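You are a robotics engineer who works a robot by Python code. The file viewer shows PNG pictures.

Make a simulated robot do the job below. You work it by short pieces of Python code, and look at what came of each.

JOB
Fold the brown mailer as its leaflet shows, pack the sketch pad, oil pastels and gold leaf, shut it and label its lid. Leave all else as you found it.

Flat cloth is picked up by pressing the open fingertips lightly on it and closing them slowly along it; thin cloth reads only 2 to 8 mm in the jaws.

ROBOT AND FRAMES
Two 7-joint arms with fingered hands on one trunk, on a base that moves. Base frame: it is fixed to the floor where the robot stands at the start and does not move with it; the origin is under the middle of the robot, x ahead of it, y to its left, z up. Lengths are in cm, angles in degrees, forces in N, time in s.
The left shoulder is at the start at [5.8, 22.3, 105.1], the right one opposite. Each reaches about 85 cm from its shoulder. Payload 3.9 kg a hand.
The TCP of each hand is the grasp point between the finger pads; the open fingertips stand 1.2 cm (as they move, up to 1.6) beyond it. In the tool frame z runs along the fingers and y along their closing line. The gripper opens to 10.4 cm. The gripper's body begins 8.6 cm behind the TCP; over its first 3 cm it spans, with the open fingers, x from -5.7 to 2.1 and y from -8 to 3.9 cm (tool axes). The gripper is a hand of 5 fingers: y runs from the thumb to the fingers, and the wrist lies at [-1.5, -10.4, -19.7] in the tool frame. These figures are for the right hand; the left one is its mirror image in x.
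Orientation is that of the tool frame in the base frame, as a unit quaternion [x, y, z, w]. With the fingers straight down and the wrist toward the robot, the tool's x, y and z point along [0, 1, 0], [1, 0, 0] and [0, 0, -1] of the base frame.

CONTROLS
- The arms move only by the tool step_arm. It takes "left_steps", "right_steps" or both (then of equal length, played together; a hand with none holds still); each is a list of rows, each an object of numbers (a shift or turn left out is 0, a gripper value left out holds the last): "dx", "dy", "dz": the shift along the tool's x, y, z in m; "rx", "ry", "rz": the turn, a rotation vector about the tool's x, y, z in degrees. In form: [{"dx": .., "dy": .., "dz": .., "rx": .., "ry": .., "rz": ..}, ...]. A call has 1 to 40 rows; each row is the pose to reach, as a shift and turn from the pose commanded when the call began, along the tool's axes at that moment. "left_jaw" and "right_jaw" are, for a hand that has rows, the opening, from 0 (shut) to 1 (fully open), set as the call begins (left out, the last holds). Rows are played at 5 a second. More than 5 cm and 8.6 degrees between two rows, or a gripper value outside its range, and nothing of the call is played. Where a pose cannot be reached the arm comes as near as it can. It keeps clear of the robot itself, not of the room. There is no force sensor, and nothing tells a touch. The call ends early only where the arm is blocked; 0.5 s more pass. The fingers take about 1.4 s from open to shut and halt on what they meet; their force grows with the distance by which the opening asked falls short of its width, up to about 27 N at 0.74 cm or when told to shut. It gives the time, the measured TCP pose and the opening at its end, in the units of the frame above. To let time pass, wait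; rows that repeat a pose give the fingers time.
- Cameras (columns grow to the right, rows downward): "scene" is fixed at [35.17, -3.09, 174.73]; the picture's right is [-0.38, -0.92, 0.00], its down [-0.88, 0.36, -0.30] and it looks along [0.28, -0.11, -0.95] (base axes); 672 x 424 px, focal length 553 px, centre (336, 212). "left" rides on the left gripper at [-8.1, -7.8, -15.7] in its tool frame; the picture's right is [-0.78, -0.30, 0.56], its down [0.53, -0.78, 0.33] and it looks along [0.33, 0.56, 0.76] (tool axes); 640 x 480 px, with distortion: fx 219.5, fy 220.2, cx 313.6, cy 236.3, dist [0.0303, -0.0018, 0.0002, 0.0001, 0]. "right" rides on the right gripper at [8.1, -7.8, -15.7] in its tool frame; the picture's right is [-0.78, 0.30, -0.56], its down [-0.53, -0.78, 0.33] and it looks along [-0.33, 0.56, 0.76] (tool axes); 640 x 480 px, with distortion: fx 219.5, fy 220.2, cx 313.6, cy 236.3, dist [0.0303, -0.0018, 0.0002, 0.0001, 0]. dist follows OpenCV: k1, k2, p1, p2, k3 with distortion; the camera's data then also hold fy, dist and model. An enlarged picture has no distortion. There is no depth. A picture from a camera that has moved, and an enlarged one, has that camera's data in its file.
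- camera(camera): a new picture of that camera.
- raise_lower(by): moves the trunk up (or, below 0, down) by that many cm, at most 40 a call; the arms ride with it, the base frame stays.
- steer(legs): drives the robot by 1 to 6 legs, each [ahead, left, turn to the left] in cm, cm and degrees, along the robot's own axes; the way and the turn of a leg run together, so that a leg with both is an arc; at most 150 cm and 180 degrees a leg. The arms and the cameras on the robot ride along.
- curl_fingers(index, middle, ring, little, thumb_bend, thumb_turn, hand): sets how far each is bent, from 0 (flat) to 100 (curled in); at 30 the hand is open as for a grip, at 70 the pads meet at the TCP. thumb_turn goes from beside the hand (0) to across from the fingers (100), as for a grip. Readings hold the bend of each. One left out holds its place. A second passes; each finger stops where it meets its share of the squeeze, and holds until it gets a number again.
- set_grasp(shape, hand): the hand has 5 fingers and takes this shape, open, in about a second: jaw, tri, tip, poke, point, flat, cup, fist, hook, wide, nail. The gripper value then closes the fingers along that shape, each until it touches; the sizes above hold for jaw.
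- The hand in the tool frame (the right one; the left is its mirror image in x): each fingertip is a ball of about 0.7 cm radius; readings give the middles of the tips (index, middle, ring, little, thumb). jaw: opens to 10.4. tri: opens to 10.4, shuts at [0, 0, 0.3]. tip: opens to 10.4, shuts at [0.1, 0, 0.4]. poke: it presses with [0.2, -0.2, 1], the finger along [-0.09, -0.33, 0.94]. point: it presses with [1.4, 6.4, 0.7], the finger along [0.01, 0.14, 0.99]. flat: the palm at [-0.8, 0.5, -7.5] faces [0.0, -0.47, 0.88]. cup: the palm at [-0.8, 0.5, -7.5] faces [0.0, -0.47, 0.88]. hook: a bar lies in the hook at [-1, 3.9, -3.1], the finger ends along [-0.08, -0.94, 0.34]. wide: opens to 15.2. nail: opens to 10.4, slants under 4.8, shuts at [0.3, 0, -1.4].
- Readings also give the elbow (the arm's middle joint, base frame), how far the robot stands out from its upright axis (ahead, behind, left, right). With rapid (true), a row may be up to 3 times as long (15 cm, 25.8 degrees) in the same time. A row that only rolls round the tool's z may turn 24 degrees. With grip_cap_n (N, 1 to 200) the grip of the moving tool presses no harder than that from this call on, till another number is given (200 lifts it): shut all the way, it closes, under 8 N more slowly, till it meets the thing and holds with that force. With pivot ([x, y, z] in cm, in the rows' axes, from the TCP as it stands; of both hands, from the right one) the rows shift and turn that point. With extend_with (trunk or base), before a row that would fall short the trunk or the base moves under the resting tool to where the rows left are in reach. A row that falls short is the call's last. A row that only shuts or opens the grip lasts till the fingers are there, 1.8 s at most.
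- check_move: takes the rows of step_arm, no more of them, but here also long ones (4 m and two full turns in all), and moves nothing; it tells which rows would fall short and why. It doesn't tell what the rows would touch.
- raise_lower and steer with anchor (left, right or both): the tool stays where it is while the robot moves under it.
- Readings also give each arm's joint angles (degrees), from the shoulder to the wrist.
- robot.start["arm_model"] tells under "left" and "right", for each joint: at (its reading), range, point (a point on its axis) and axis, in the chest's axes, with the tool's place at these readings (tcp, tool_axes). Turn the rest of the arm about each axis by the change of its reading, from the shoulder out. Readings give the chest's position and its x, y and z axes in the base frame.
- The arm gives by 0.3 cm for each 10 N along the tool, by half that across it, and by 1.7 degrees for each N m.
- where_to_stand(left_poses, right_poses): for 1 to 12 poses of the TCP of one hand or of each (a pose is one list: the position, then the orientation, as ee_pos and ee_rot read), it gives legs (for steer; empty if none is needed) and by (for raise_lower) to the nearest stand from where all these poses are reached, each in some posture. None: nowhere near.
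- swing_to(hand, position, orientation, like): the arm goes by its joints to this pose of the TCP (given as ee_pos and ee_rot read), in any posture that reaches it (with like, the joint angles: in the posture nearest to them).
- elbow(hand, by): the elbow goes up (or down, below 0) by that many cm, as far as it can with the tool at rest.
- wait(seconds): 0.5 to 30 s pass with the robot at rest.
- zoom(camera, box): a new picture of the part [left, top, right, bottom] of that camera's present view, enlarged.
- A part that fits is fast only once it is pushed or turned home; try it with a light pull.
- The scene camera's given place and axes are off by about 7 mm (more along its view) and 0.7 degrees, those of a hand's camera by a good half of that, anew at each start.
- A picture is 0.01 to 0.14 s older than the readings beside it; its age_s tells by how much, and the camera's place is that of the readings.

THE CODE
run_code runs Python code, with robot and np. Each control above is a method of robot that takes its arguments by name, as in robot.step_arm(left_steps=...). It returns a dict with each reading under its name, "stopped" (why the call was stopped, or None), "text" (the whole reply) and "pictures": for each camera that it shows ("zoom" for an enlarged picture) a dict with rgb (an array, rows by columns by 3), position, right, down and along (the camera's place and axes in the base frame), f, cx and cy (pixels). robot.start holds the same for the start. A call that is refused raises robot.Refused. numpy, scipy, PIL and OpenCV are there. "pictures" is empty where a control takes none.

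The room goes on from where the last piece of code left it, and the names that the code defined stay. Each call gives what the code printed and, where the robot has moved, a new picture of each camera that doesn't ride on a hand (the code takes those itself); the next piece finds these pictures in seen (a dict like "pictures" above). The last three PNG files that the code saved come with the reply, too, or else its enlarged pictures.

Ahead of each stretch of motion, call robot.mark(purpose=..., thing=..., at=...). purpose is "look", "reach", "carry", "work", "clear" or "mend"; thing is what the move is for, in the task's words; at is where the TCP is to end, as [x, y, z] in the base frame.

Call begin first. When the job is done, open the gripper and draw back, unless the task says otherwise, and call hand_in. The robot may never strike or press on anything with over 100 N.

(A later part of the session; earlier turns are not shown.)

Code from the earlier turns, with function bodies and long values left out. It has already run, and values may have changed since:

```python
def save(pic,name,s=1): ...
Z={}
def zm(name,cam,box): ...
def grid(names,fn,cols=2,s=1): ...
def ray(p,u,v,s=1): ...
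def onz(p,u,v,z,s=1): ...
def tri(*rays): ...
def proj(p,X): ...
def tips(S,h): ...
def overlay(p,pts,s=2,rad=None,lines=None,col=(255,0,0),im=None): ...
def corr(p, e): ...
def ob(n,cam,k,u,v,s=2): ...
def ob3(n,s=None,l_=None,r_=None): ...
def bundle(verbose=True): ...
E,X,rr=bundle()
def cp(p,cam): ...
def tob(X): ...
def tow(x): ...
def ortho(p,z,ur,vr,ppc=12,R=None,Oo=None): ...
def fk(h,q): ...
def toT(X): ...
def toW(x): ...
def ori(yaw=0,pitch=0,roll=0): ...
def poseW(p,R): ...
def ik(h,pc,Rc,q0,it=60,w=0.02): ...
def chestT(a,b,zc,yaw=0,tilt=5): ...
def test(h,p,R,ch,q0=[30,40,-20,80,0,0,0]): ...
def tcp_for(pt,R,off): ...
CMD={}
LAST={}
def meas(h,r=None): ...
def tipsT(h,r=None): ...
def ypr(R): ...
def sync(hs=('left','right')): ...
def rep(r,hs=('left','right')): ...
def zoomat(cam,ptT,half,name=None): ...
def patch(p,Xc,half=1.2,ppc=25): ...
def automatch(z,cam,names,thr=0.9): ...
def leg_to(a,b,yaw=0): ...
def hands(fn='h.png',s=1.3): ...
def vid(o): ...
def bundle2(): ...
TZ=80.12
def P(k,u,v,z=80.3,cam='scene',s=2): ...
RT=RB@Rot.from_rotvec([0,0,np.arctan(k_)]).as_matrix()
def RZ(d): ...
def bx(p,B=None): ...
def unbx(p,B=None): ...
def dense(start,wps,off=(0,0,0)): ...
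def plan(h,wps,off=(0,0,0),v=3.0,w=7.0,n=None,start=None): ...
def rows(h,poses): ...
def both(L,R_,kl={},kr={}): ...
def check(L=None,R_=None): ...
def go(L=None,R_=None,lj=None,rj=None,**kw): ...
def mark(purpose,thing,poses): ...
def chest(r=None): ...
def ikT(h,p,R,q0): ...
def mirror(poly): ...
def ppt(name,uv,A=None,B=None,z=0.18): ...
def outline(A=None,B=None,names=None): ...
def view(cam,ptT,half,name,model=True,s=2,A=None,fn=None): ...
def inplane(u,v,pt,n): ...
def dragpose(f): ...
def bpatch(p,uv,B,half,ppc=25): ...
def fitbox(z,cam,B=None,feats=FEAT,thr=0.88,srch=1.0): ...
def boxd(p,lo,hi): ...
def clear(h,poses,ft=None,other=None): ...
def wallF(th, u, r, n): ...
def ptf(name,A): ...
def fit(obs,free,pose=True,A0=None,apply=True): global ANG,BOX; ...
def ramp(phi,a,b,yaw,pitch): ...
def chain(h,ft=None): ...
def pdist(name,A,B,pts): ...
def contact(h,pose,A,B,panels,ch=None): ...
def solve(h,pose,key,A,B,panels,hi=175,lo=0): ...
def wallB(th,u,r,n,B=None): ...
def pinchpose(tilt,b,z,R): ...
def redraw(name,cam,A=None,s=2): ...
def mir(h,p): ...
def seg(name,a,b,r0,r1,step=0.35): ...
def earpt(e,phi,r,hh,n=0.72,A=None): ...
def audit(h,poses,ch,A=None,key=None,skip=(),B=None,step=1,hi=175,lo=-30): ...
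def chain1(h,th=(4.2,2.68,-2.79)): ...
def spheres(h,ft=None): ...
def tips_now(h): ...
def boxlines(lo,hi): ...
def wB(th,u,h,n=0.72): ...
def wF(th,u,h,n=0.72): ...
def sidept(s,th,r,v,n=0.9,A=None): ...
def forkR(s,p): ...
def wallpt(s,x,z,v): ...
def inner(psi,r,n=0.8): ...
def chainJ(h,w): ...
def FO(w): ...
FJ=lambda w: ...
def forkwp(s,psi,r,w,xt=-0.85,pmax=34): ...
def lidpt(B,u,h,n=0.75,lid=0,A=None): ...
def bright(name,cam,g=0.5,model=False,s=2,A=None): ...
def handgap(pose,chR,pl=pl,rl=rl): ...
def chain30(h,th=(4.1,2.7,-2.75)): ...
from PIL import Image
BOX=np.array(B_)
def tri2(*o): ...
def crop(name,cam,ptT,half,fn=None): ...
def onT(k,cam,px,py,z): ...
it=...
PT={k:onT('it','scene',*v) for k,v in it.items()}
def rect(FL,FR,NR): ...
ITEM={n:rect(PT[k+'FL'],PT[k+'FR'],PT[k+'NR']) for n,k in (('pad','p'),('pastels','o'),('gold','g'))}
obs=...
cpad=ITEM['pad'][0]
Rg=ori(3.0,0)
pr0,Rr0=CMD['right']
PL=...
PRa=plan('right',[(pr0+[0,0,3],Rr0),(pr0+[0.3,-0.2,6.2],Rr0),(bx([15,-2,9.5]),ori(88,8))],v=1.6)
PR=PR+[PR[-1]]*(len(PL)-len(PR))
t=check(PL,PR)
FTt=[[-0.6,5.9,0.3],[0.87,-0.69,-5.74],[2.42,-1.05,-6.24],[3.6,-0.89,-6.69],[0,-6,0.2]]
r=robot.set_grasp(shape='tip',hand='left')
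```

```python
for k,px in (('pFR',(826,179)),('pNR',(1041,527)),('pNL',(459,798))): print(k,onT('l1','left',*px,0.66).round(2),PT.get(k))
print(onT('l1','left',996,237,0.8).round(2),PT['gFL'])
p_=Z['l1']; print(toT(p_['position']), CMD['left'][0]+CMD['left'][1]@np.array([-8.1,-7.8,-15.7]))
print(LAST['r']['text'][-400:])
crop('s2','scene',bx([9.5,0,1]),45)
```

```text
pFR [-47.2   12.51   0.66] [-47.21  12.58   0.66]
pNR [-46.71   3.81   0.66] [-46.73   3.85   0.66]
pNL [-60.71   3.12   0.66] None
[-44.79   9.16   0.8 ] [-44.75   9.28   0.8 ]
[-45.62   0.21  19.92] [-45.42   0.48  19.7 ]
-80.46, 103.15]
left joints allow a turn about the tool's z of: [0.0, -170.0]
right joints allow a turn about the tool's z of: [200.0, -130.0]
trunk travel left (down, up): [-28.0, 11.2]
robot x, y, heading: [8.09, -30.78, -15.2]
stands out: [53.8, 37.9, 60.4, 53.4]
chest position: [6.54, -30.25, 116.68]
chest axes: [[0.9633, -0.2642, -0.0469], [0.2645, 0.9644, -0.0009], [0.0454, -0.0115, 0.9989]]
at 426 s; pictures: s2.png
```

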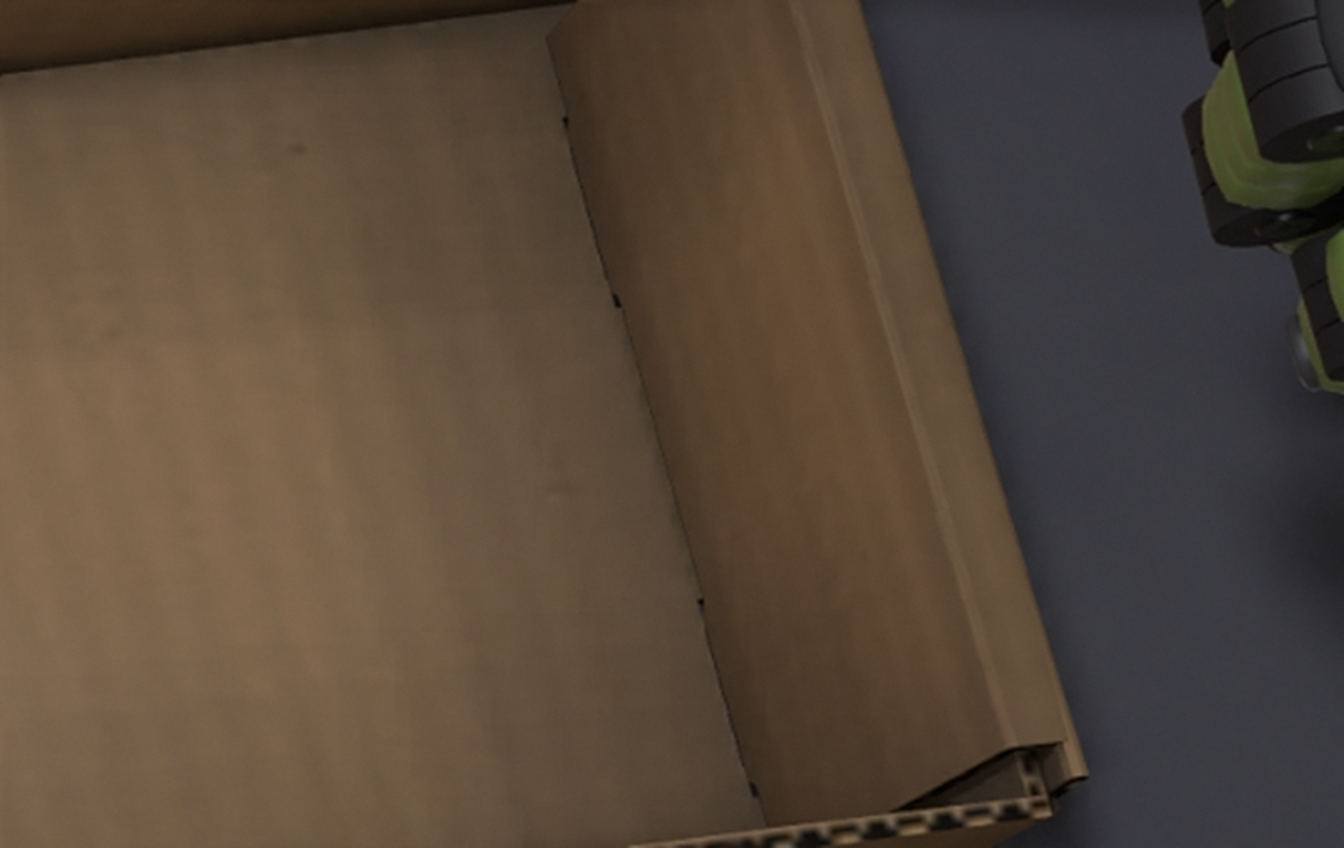

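```python
cpad=np.array([-53.95,7.82,0.66])
PL=plan('left',[([cpad[0]+0.15,cpad[1]+0.3,2.2],Rg),([cpad[0]+0.15,cpad[1]+0.3,0.78],Rg)],v=0.9)
go(L=PL); print(tipsT('left').round(2))
go(L=[CMD['left']],lj=0.0,grip_cap_n=15); print(tipsT('left').round(2),LAST['r']['left_fingertips'])
crop('l1','left',cpad,150)
```

```text
t 428.0
left [-53.81   7.66   0.78] [ 3.2  0.  -0.2] w 10.38 err [-0.01 -0.46  0.  ] 0.3deg q [ 68.  80. -89.  85.  77. -30.  17.] elb [-55. -30.  33.]
right [18.63  6.83  9.64] [88.1  7.8  0.1] w 2.97 err [0.05 0.13 0.14] 0.3deg q [ 54.  48. -48.  89. 103. -77. -60.] elb [ 44. -19.  23.]
[[-54.19  13.48   0.52]
 [-54.67   7.23   5.63]
 [-56.29   6.82   6.27]
 [-57.51   6.66   7.04]
 [-53.52   1.67   0.58]]
t 428.7
left [-53.7    7.88   0.93] [ 3.2  0.2 -0.1] w 8.57 err [ 0.1  -0.24  0.15] 0.3deg q [ 68.  80. -89.  85.  77. -30.  17.] elb [-55. -30.  33.]
right [18.66  6.81  9.64] [88.1  7.8  0.1] w 2.97 err [0.07 0.11 0.14] 0.3deg q [ 54.  48. -48.  89. 103. -77. -60.] elb [ 44. -19.  23.]
[[-54.03  12.83   0.4 ]
 [-54.56   7.43   5.78]
 [-56.18   7.02   6.42]
 [-57.4    6.86   7.19]
 [-53.38   2.67   0.57]] [[0.05, 4.96, 0.55], [0.87, -0.38, -4.85], [2.51, -0.7, -5.5], [3.73, -0.79, -6.27], [-0.03, -5.22, 0.34]]
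at 429 s; pictures: scene, l1.png
```

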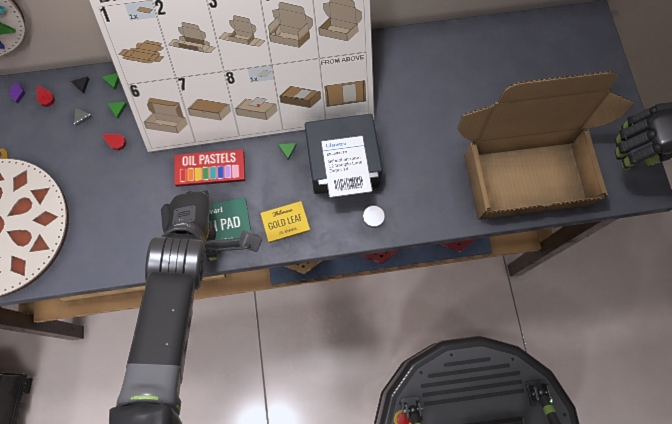

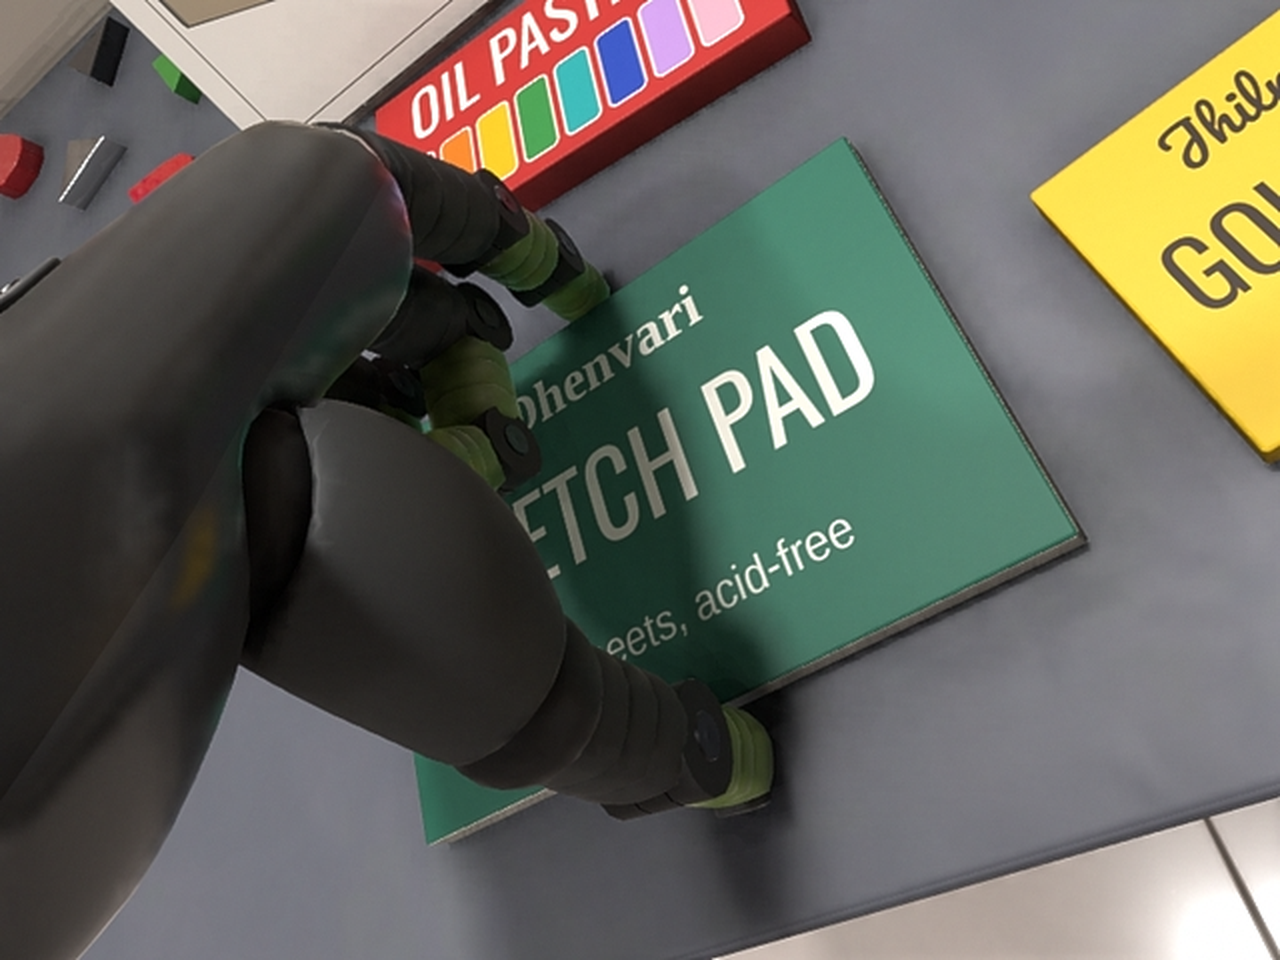

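```python
p0=CMD['left'][0]
PL=plan('left',[(p0+[0,0,1.5],Rg),(p0+[0.3,-0.8,4.5],Rg)],v=1.0)
mark('carry','sketch pad',[(bx([0,0,1.2]),Rg)])
go(L=PL); print(LAST['r']['left_fingertips'])
crop('l1','left',CMD['left'][0],150); crop('s1','scene',CMD['left'][0],70)
```

```text
t 430.5
left [-53.63   7.06   5.28] [ 3.2  0.  -0.2] w 8.5 err [-0.13 -0.26  0.  ] 0.3deg q [ 71.  84. -86.  90.  78. -36.  16.] elb [-56. -32.  35.]
right [18.62  6.83  9.64] [88.1  7.8  0.1] w 2.97 err [0.04 0.13 0.14] 0.3deg q [ 54.  48. -48.  89. 103. -77. -60.] elb [ 44. -19.  23.]
[[-0.05, 4.68, 0.42], [0.94, -0.24, -6.0], [2.49, -0.55, -6.48], [3.66, -0.5, -6.99], [0.01, -4.97, 0.24]]
at 430 s; pictures: scene, l1.png, s1.png
```

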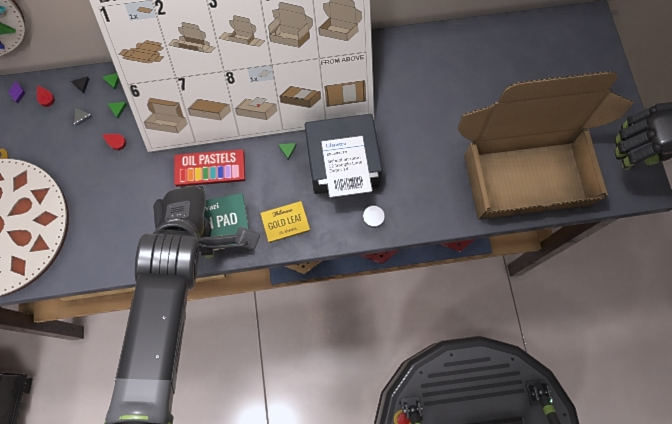

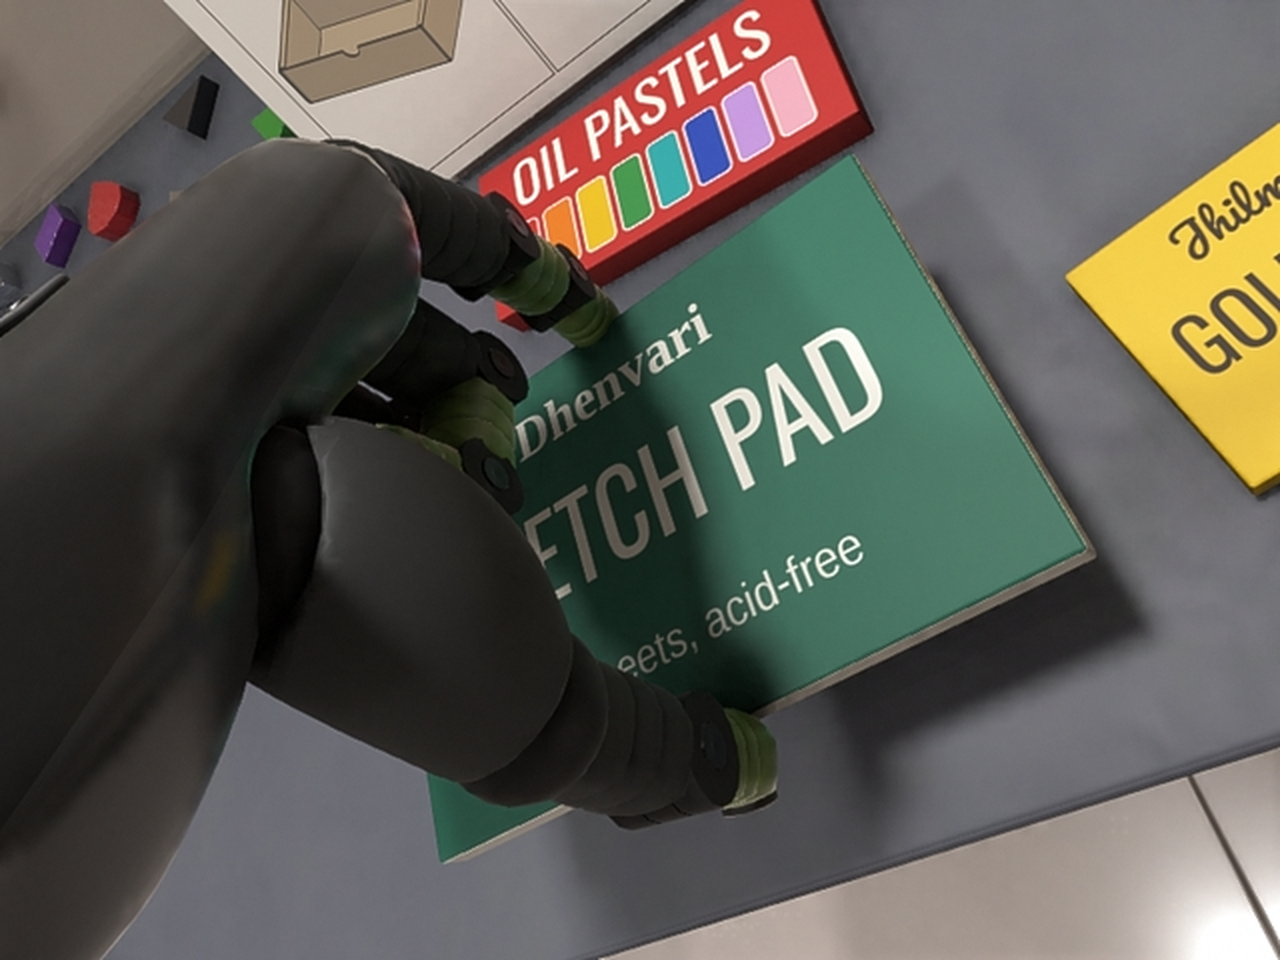

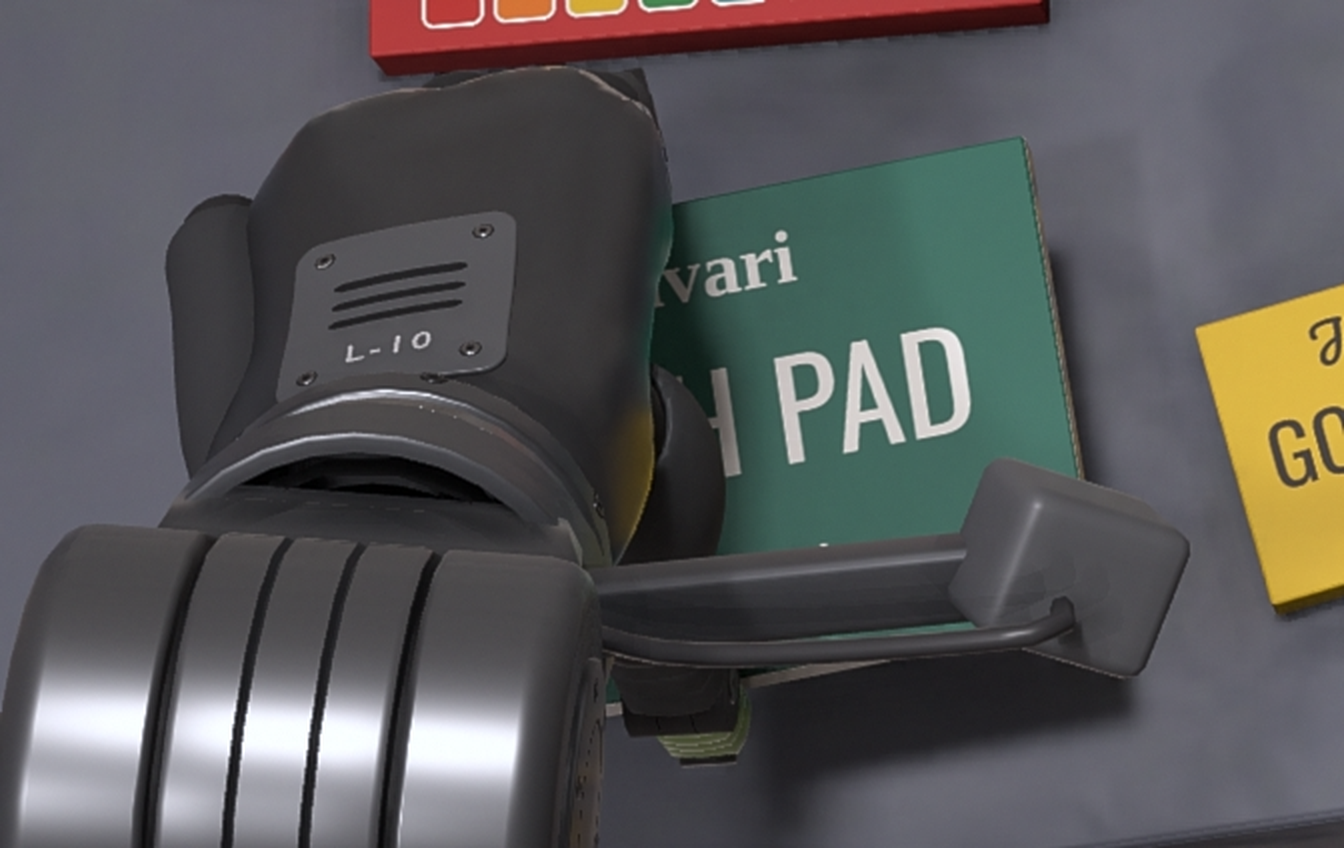

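```python
Rb=ori(BOX[2],0)
PL=plan('left',[([-48,5.8,9.2],ori(2,0)),([-38,5.0,10.8],ori(1,0)),([-16,5.5,10.8],Rb),(bx([-4,-1.4,9.3]),Rb),(bx([0.2,0.1,7.6]),Rb)],v=3.4)
t=check(PL); clear('left',PL); assert 'every row' in t
go(L=PL); print(LAST['r']['left_fingertips']); print(unbx(tipsT('left')[0]),unbx(tipsT('left')[4]))
view('left',bx([1,0,4]),200,'l1'); view('right',bx([0,0,6]),110,'r1')
```

```text
19 rows: every row is in reach
left fingertips at the last pose, as now bent (base frame): [[58.8, -49.3, 87.4], [54.2, -47.1, 93.7], [54.4, -45.5, 94.3], [54.7, -44.3, 94.8], [49.4, -46.7, 87.5]]
left {'table': (5.0, 't0', 0), 'printer': (2.4, 't0', 9), 'label': (2.1, 't0', 8)}
t 435.5
left [3.78 8.79 7.75] [-0.7 -0.2  0.1] w 8.5 err [-0.03 -0.2   0.15] 0.2deg q [ 77.  12. -87.  97.  38. -88.  84.] elb [-28.  -6.  27.]
right [18.74  6.58  9.49] [88.2  7.9 -0. ] w 2.97 err [ 0.15 -0.12 -0.01] 0.2deg q [ 54.  48. -48.  89. 103. -77. -60.] elb [ 44. -19.  23.]
[[-0.05, 4.68, 0.42], [0.94, -0.24, -6.0], [2.51, -0.38, -6.51], [3.66, -0.5, -6.99], [0.01, -4.97, 0.24]]
[0.23 4.58 7.31] [ 0.16 -5.07  7.53]
at 436 s; pictures: scene, l1.png, r1.png
```

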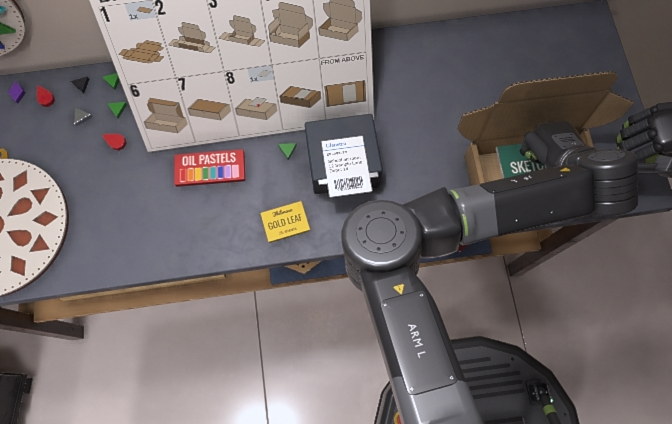

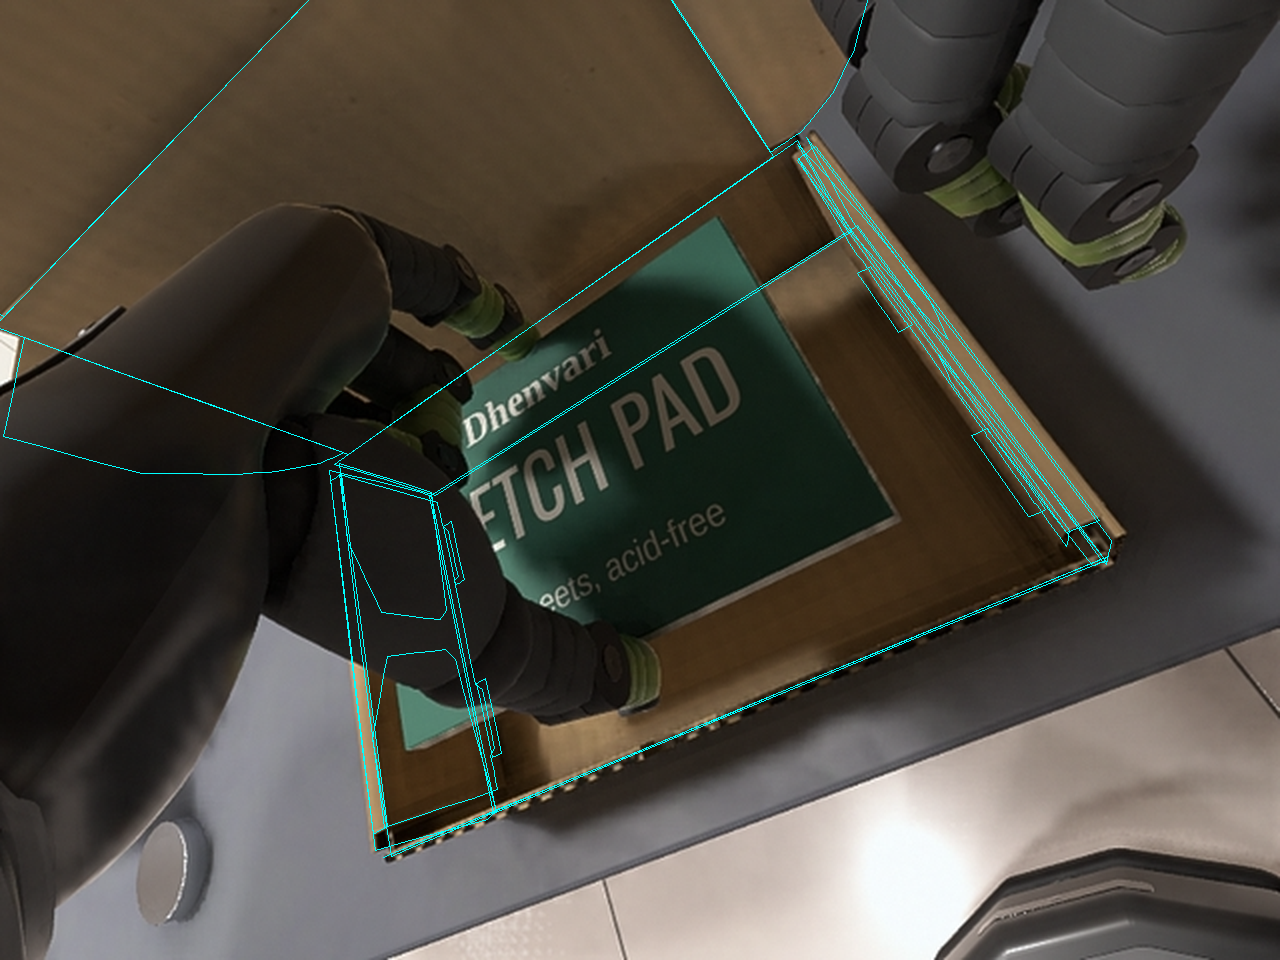

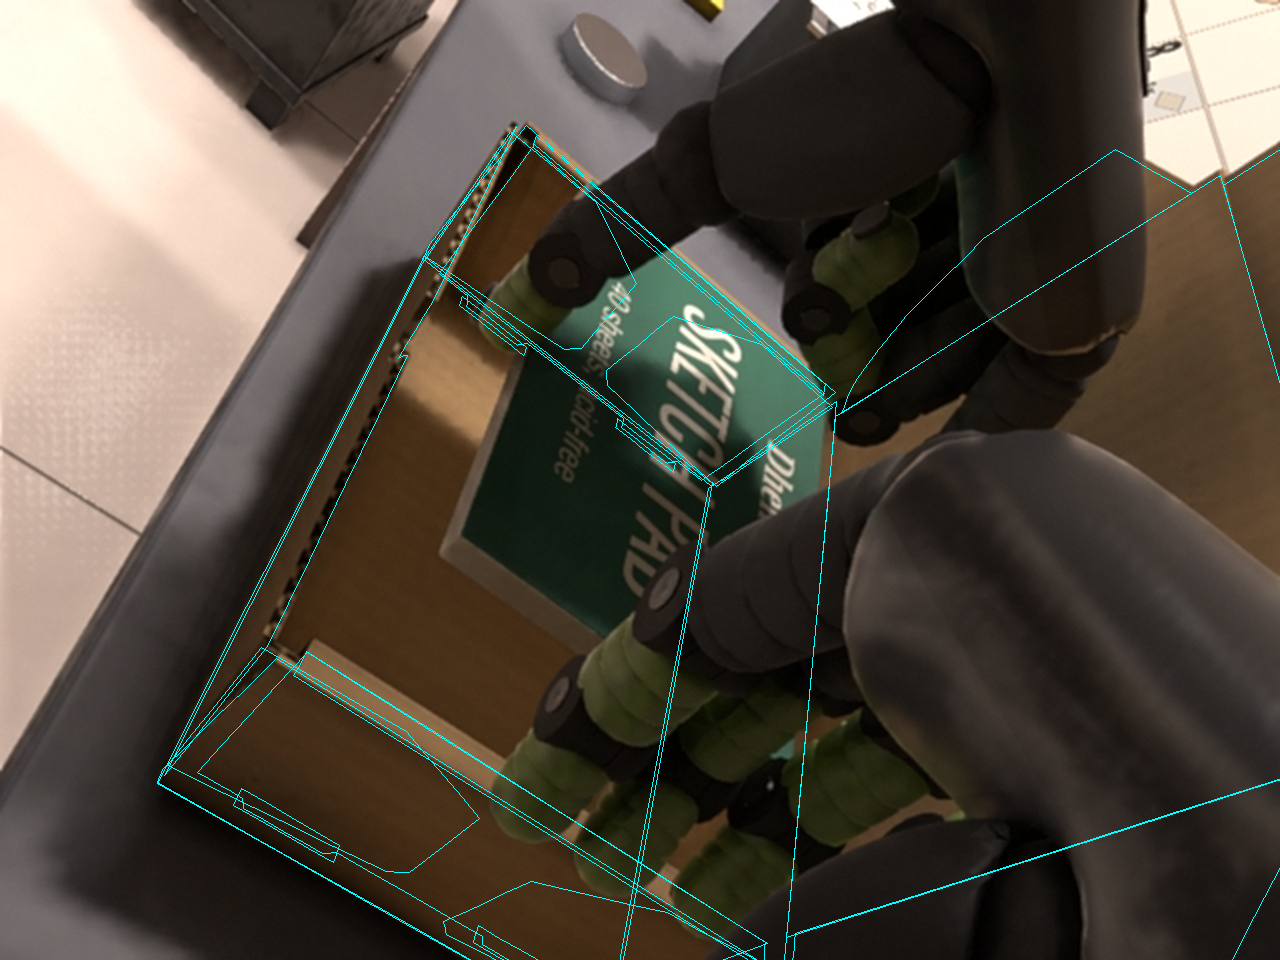

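```python
pm,Rm=meas('left')
x,e=tri2(('l1','left',612,662),('r1','right',563,272)); print('thumb joint',unbx(x).round(2),((x-pm)@Rm).round(2),e)
for nm,px,xx in (('DIP',(508,298),-0.95),('PIP',(463,268),-1.2)):
    o,d=ray(cp(Z['l1'],'left'),*px,2); o=(toT(o)-pm)@Rm; d=(RT.T@d)@Rm; q=o+d*(xx-o[0])/d[0]; print(nm,q.round(2))
x,e=tri2(('l1','left',893,516),('r1','right',462,535)); print('pad NR top',unbx(x).round(2),e)
```

```text
thumb joint [ 1.31 -5.16  9.82] [-1.13 -5.07 -2.06] 0.04
DIP [-0.95  5.19 -1.18]
PIP [-1.2   4.89 -3.49]
pad NR top [ 7.22 -4.53  7.81] 0.01
at 436 s; pictures: none, as the robot has not moved
```

```python
PL=plan('left',[(bx([0.15,0.2,3.0]),Rb),(bx([0.15,0.2,1.02]),Rb)],v=1.1)
go(L=PL); print(unbx(tipsT('left')[0]),unbx(tipsT('left')[4]))
view('right',bx([0,0,3]),110,'r0')
mark('clear','sketch pad',[(bx([0,0,8]),Rb)])
PL=[CMD['left']]+plan('left',[(bx([0.15,0.2,2.3]),Rb)],n=3)
go(L=PL,lj=9.2/10.4)
view('left',bx([1,0,2]),200,'l1'); view('right',bx([0,0,3]),110,'r1')
```

```text
t 437.4
left [3.66 8.91 1.24] [-0.7 -0.   0.2] w 8.5 err [-0.1  -0.18  0.22] 0.2deg q [ 71.  11. -91.  92.  31. -82.  86.] elb [-28.  -7.  24.]
right [18.75  6.54  9.51] [88.2  7.9 -0. ] w 2.97 err [ 0.16 -0.16  0.01] 0.2deg q [ 54.  48. -48.  89. 103. -77. -60.] elb [ 45. -19.  23.]
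[-0.07  4.71  0.87] [ 0.04 -4.95  1.  ]
t 439.4
left [3.63 8.91 2.33] [-0.6 -0.2 -0. ] w 9.09 err [-0.13 -0.17  0.03] 0.2deg q [ 72.  12. -90.  93.  32. -83.  86.] elb [-28.  -7.  24.]
right [18.75  6.58  9.49] [88.2  7.9 -0. ] w 2.97 err [ 0.17 -0.12 -0.01] 0.2deg q [ 54.  48. -48.  89. 103. -77. -60.] elb [ 45. -20.  23.]
at 439 s; pictures: scene, r0.png, l1.png, r1.png
```

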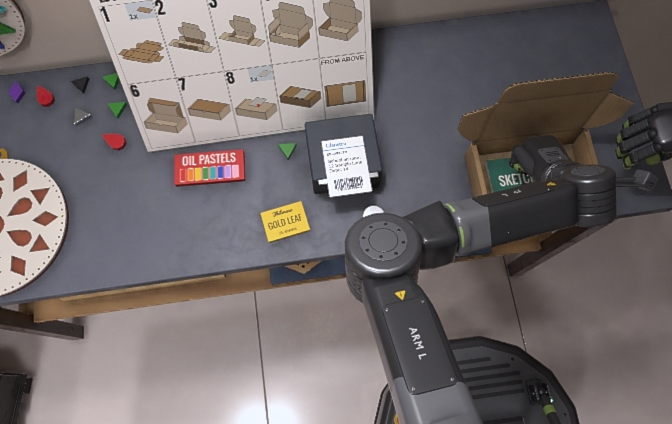

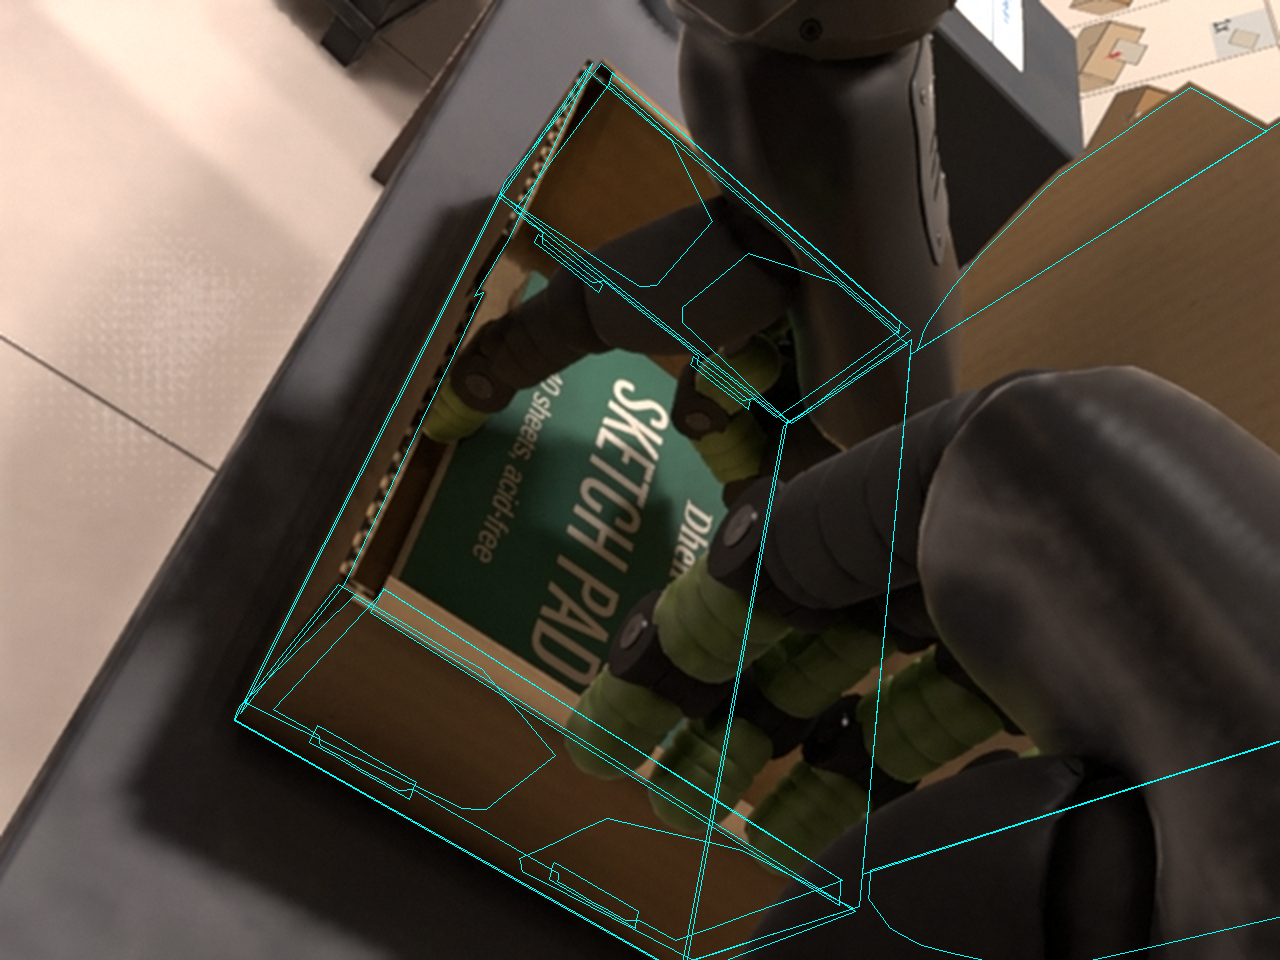

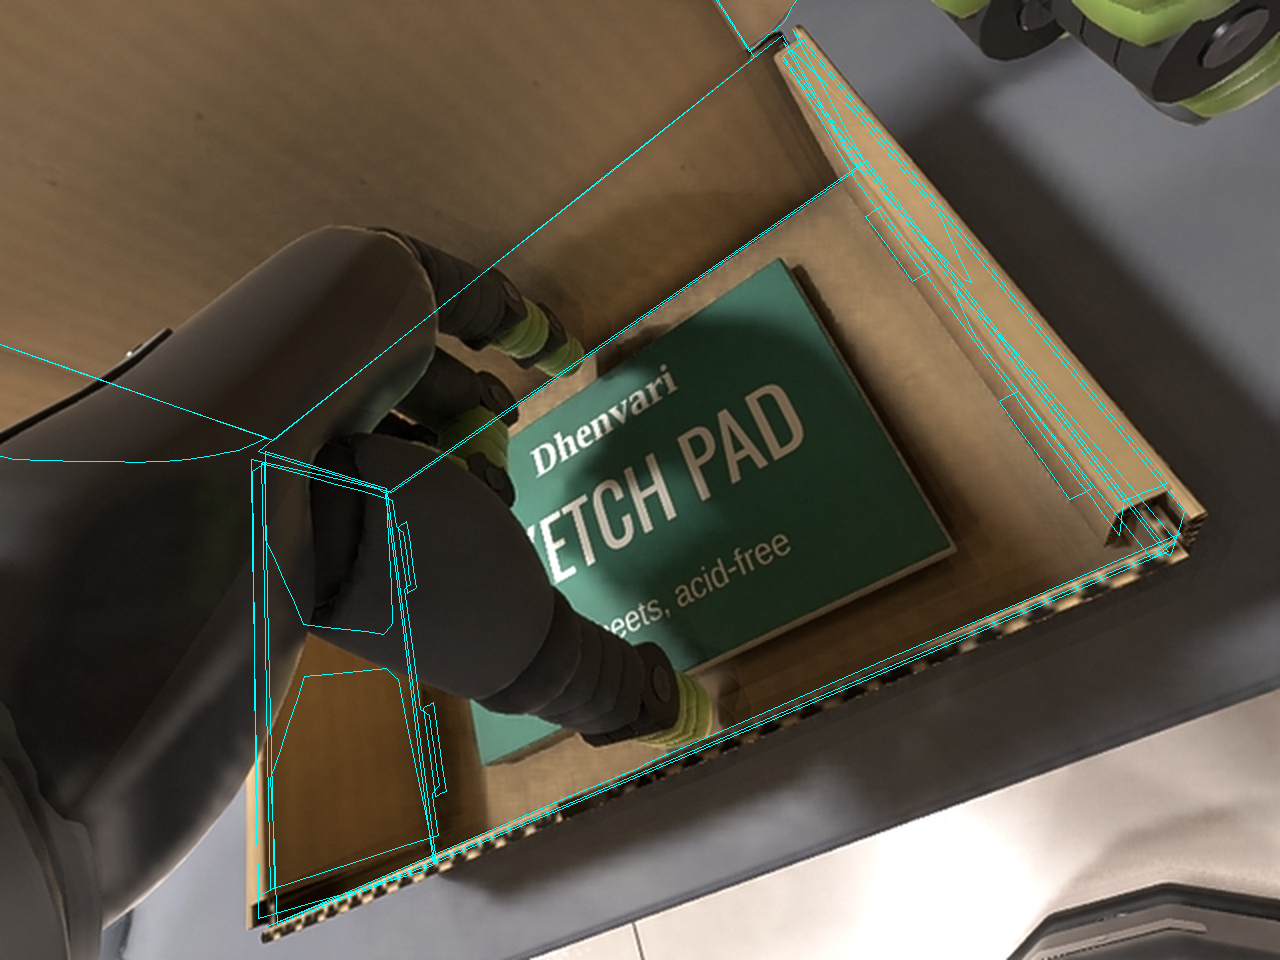

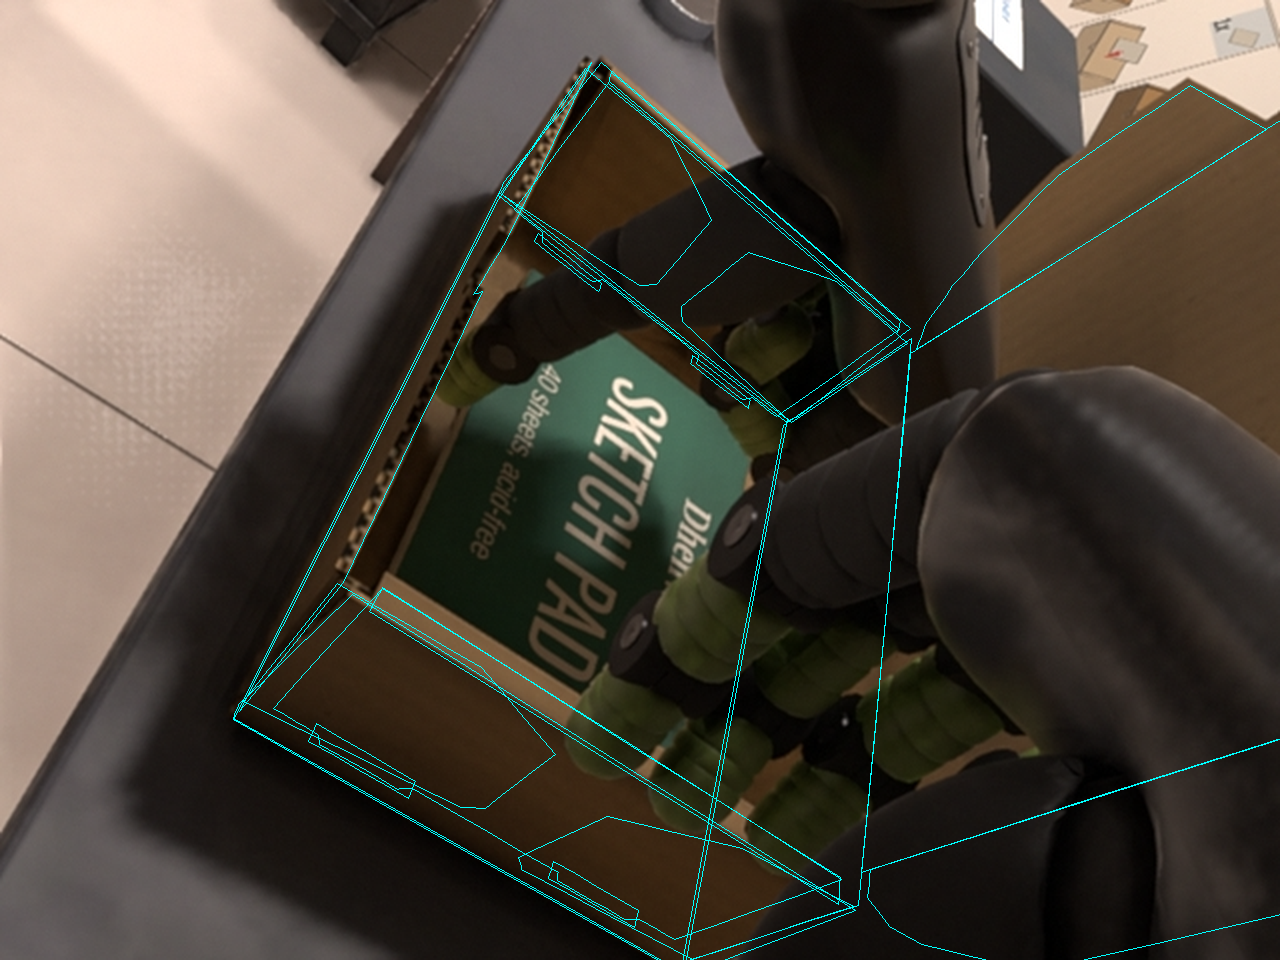

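```python
cpa=ITEM['pastels'][0]; Rg=ori(-3.2,0)
PL=plan('left',[(bx([0.1,0.1,6.5]),Rb),(bx([-3,-1.2,9.3]),Rb),([-16,5.0,10.6],Rb),([-36,5.0,10.6],Rg),([-48,13,8.0],Rg),([cpa[0]+0.1,cpa[1]-0.3,5.0],Rg),([cpa[0]+0.1,cpa[1]+0.1,3.6],Rg)],v=4.2)
t=check(PL); FTt=[[0,4.2,0.4],[0.87,-0.69,-5.74],[2.42,-1.05,-6.24],[3.6,-0.89,-6.69],[0,-4.3,0.3]]; clear('left',PL,ft=FTt); assert 'every row' in t
mark('reach','oil pastels',[(cpa,Rg)])
go(L=PL,lj=6.9/10.4); print(tipsT('left')[[0,4]].round(2))
crop('l1','left',cpa,130); view('scene',bx([0,0,2],BOX),110,'s1')
```

```text
18 rows: every row is in reach
left fingertips at the last pose, as now bent (base frame): [[83.3, 2.9, 83.3], [78.4, 5.3, 89.6], [78.8, 6.8, 90.3], [79.1, 8.0, 90.7], [73.4, 5.9, 83.4]]
left {'table': (2.4, 't0', 17), 'printer': (2.6, 't0', 8), 'label': (1.9, 't0', 9), 'hand': (4.4, 'cam', 'k0', 0), 'leaflet': (1.3, 't0', 17)}
t 444.3
left [-52.87  19.12   3.69] [-3.1 -0.3 -0. ] w 7.11 err [ 0.05 -0.12  0.09] 0.3deg q [ 72.  61. -80.  57.  92. -41. -10.] elb [-51. -21.  30.]
right [18.62  6.59  9.52] [88.1  7.8  0.1] w 2.97 err [ 0.04 -0.11  0.02] 0.3deg q [ 54.  48. -48.  89. 103. -77. -60.] elb [ 45. -20.  23.]
[[-52.69  23.23   3.29]
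 [-53.11  14.82   3.5 ]]
at 444 s; pictures: scene, l1.png, s1.png
```

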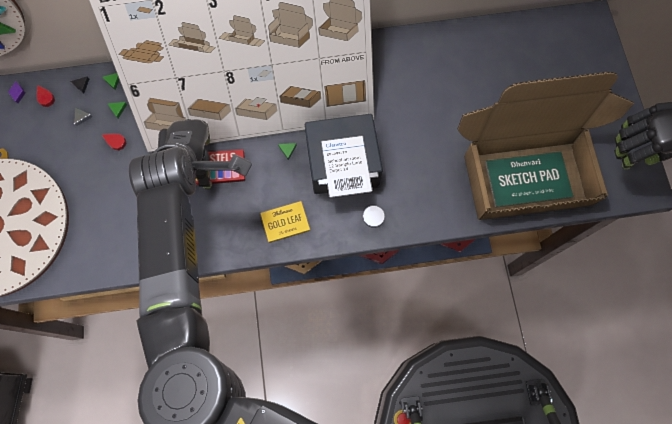

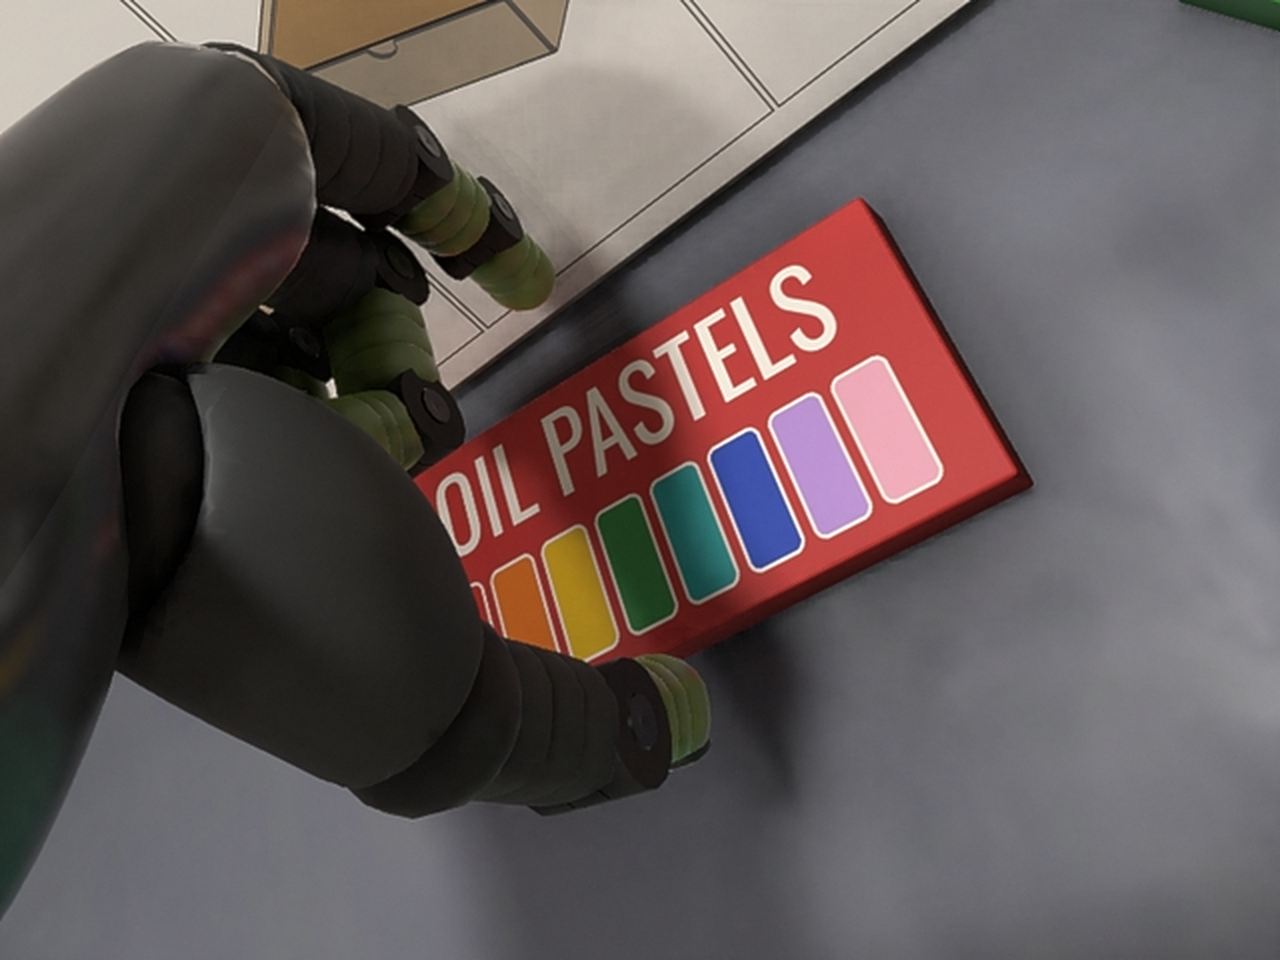

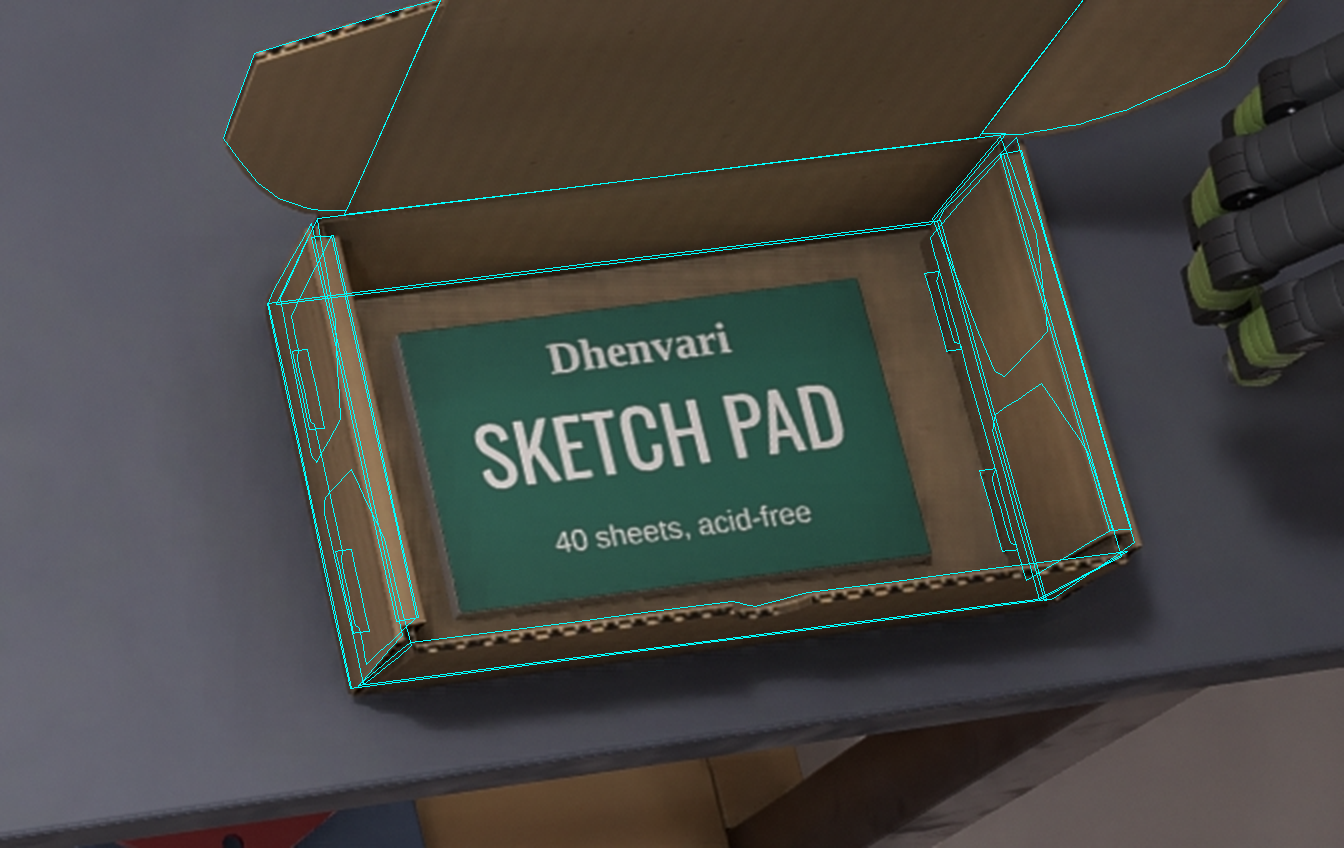

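```python
print(onT('l1','left',862,198,1.11).round(2),onT('l1','left',1018,467,1.11).round(2))
PL=plan('left',[([cpa[0]-0.02,cpa[1]+0.15,1.05],Rg)],v=0.9)
go(L=PL); print(tipsT('left')[[0,4]].round(2))
go(L=[CMD['left']]*2,lj=0.0,grip_cap_n=15); print(LAST['r']['left_fingertips'])
assert 5.2<LAST['r']['left_width']<6.1
p0=CMD['left'][0]
mark('carry','oil pastels',[(bx([0,0.3,1.9]),Rb)])
PL=plan('left',[(p0+[0,0,1.5],Rg),(p0+[0.3,-1.5,4.2],Rg)],v=1.1)
go(L=PL); crop('l1','left',CMD['left'][0],130)
```

```text
[-46.61  21.55   1.11] [-46.89  15.94   1.11]
t 445.3
left [-53.04  19.11   1.09] [-3.1 -0.2 -0.1] w 7.1 err [ 0.   -0.18  0.04] 0.3deg q [ 68.  59. -78.  54.  94. -39. -13.] elb [-50. -20.  29.]
right [18.61  6.6   9.52] [88.1  7.8  0.1] w 2.97 err [ 0.02 -0.1   0.02] 0.3deg q [ 54.  48. -48.  89. 103. -77. -60.] elb [ 45. -20.  23.]
[[-52.86  23.21   0.69]
 [-53.28  14.8    0.9 ]]
t 447.3
left [-53.01  19.12   1.12] [-3.2 -0.1 -0.1] w 5.08 err [ 0.03 -0.17  0.07] 0.1deg q [ 68.  59. -78.  54.  94. -39. -13.] elb [-50. -20.  29.]
right [18.64  6.6   9.52] [88.1  7.8  0.1] w 2.97 err [ 0.06 -0.1   0.02] 0.3deg q [ 54.  48. -48.  89. 103. -77. -60.] elb [ 45. -20.  23.]
[[0.05, 3.14, 0.46], [0.91, -0.4, -5.51], [2.55, -0.6, -6.32], [3.57, -0.74, -6.77], [0.01, -3.53, 0.37]]
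Traceback (most recent call last):
  File "code185", line 5, in <module>
    assert 5.2<LAST['r']['left_width']<6.1
           ^^^^^^^^^^^^^^^^^^^^^^^^^^^^^^^
AssertionError
at 447 s; pictures: scene
```

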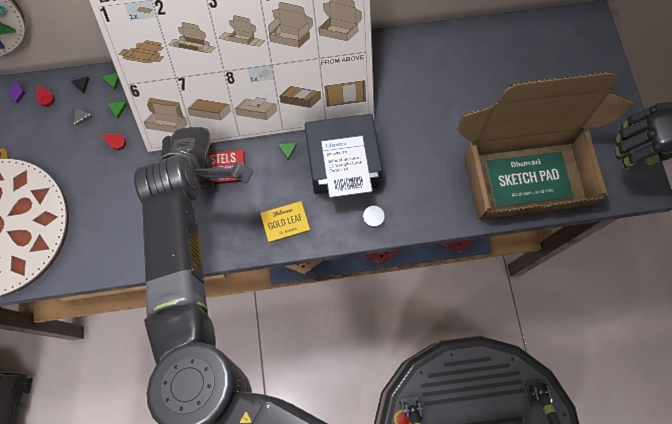

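```python
p0=CMD['left'][0]
mark('carry','oil pastels',[(bx([0,0.3,1.9]),Rb)])
PL=plan('left',[(p0+[0,0,1.5],Rg),(p0+[0.3,-1.5,4.2],Rg)],v=1.1)
go(L=PL); print(LAST['r']['left_fingertips']); crop('l1','left',CMD['left'][0],130)
```

```text
t 449.0
left [-52.84  17.6    5.34] [-3.2 -0.2 -0.1] w 5.01 err [-0.1  -0.19  0.09] 0.3deg q [ 73.  65. -81.  63.  91. -42.  -7.] elb [-52. -22.  31.]
right [18.61  6.6   9.52] [88.1  7.8  0.1] w 2.97 err [ 0.02 -0.1   0.02] 0.3deg q [ 54.  48. -48.  89. 103. -77. -60.] elb [ 45. -20.  23.]
[[0.05, 3.14, 0.46], [0.88, -0.29, -5.92], [2.46, -0.51, -6.54], [3.68, -0.62, -7.0], [0.01, -3.53, 0.37]]
at 449 s; pictures: scene, l1.png
```

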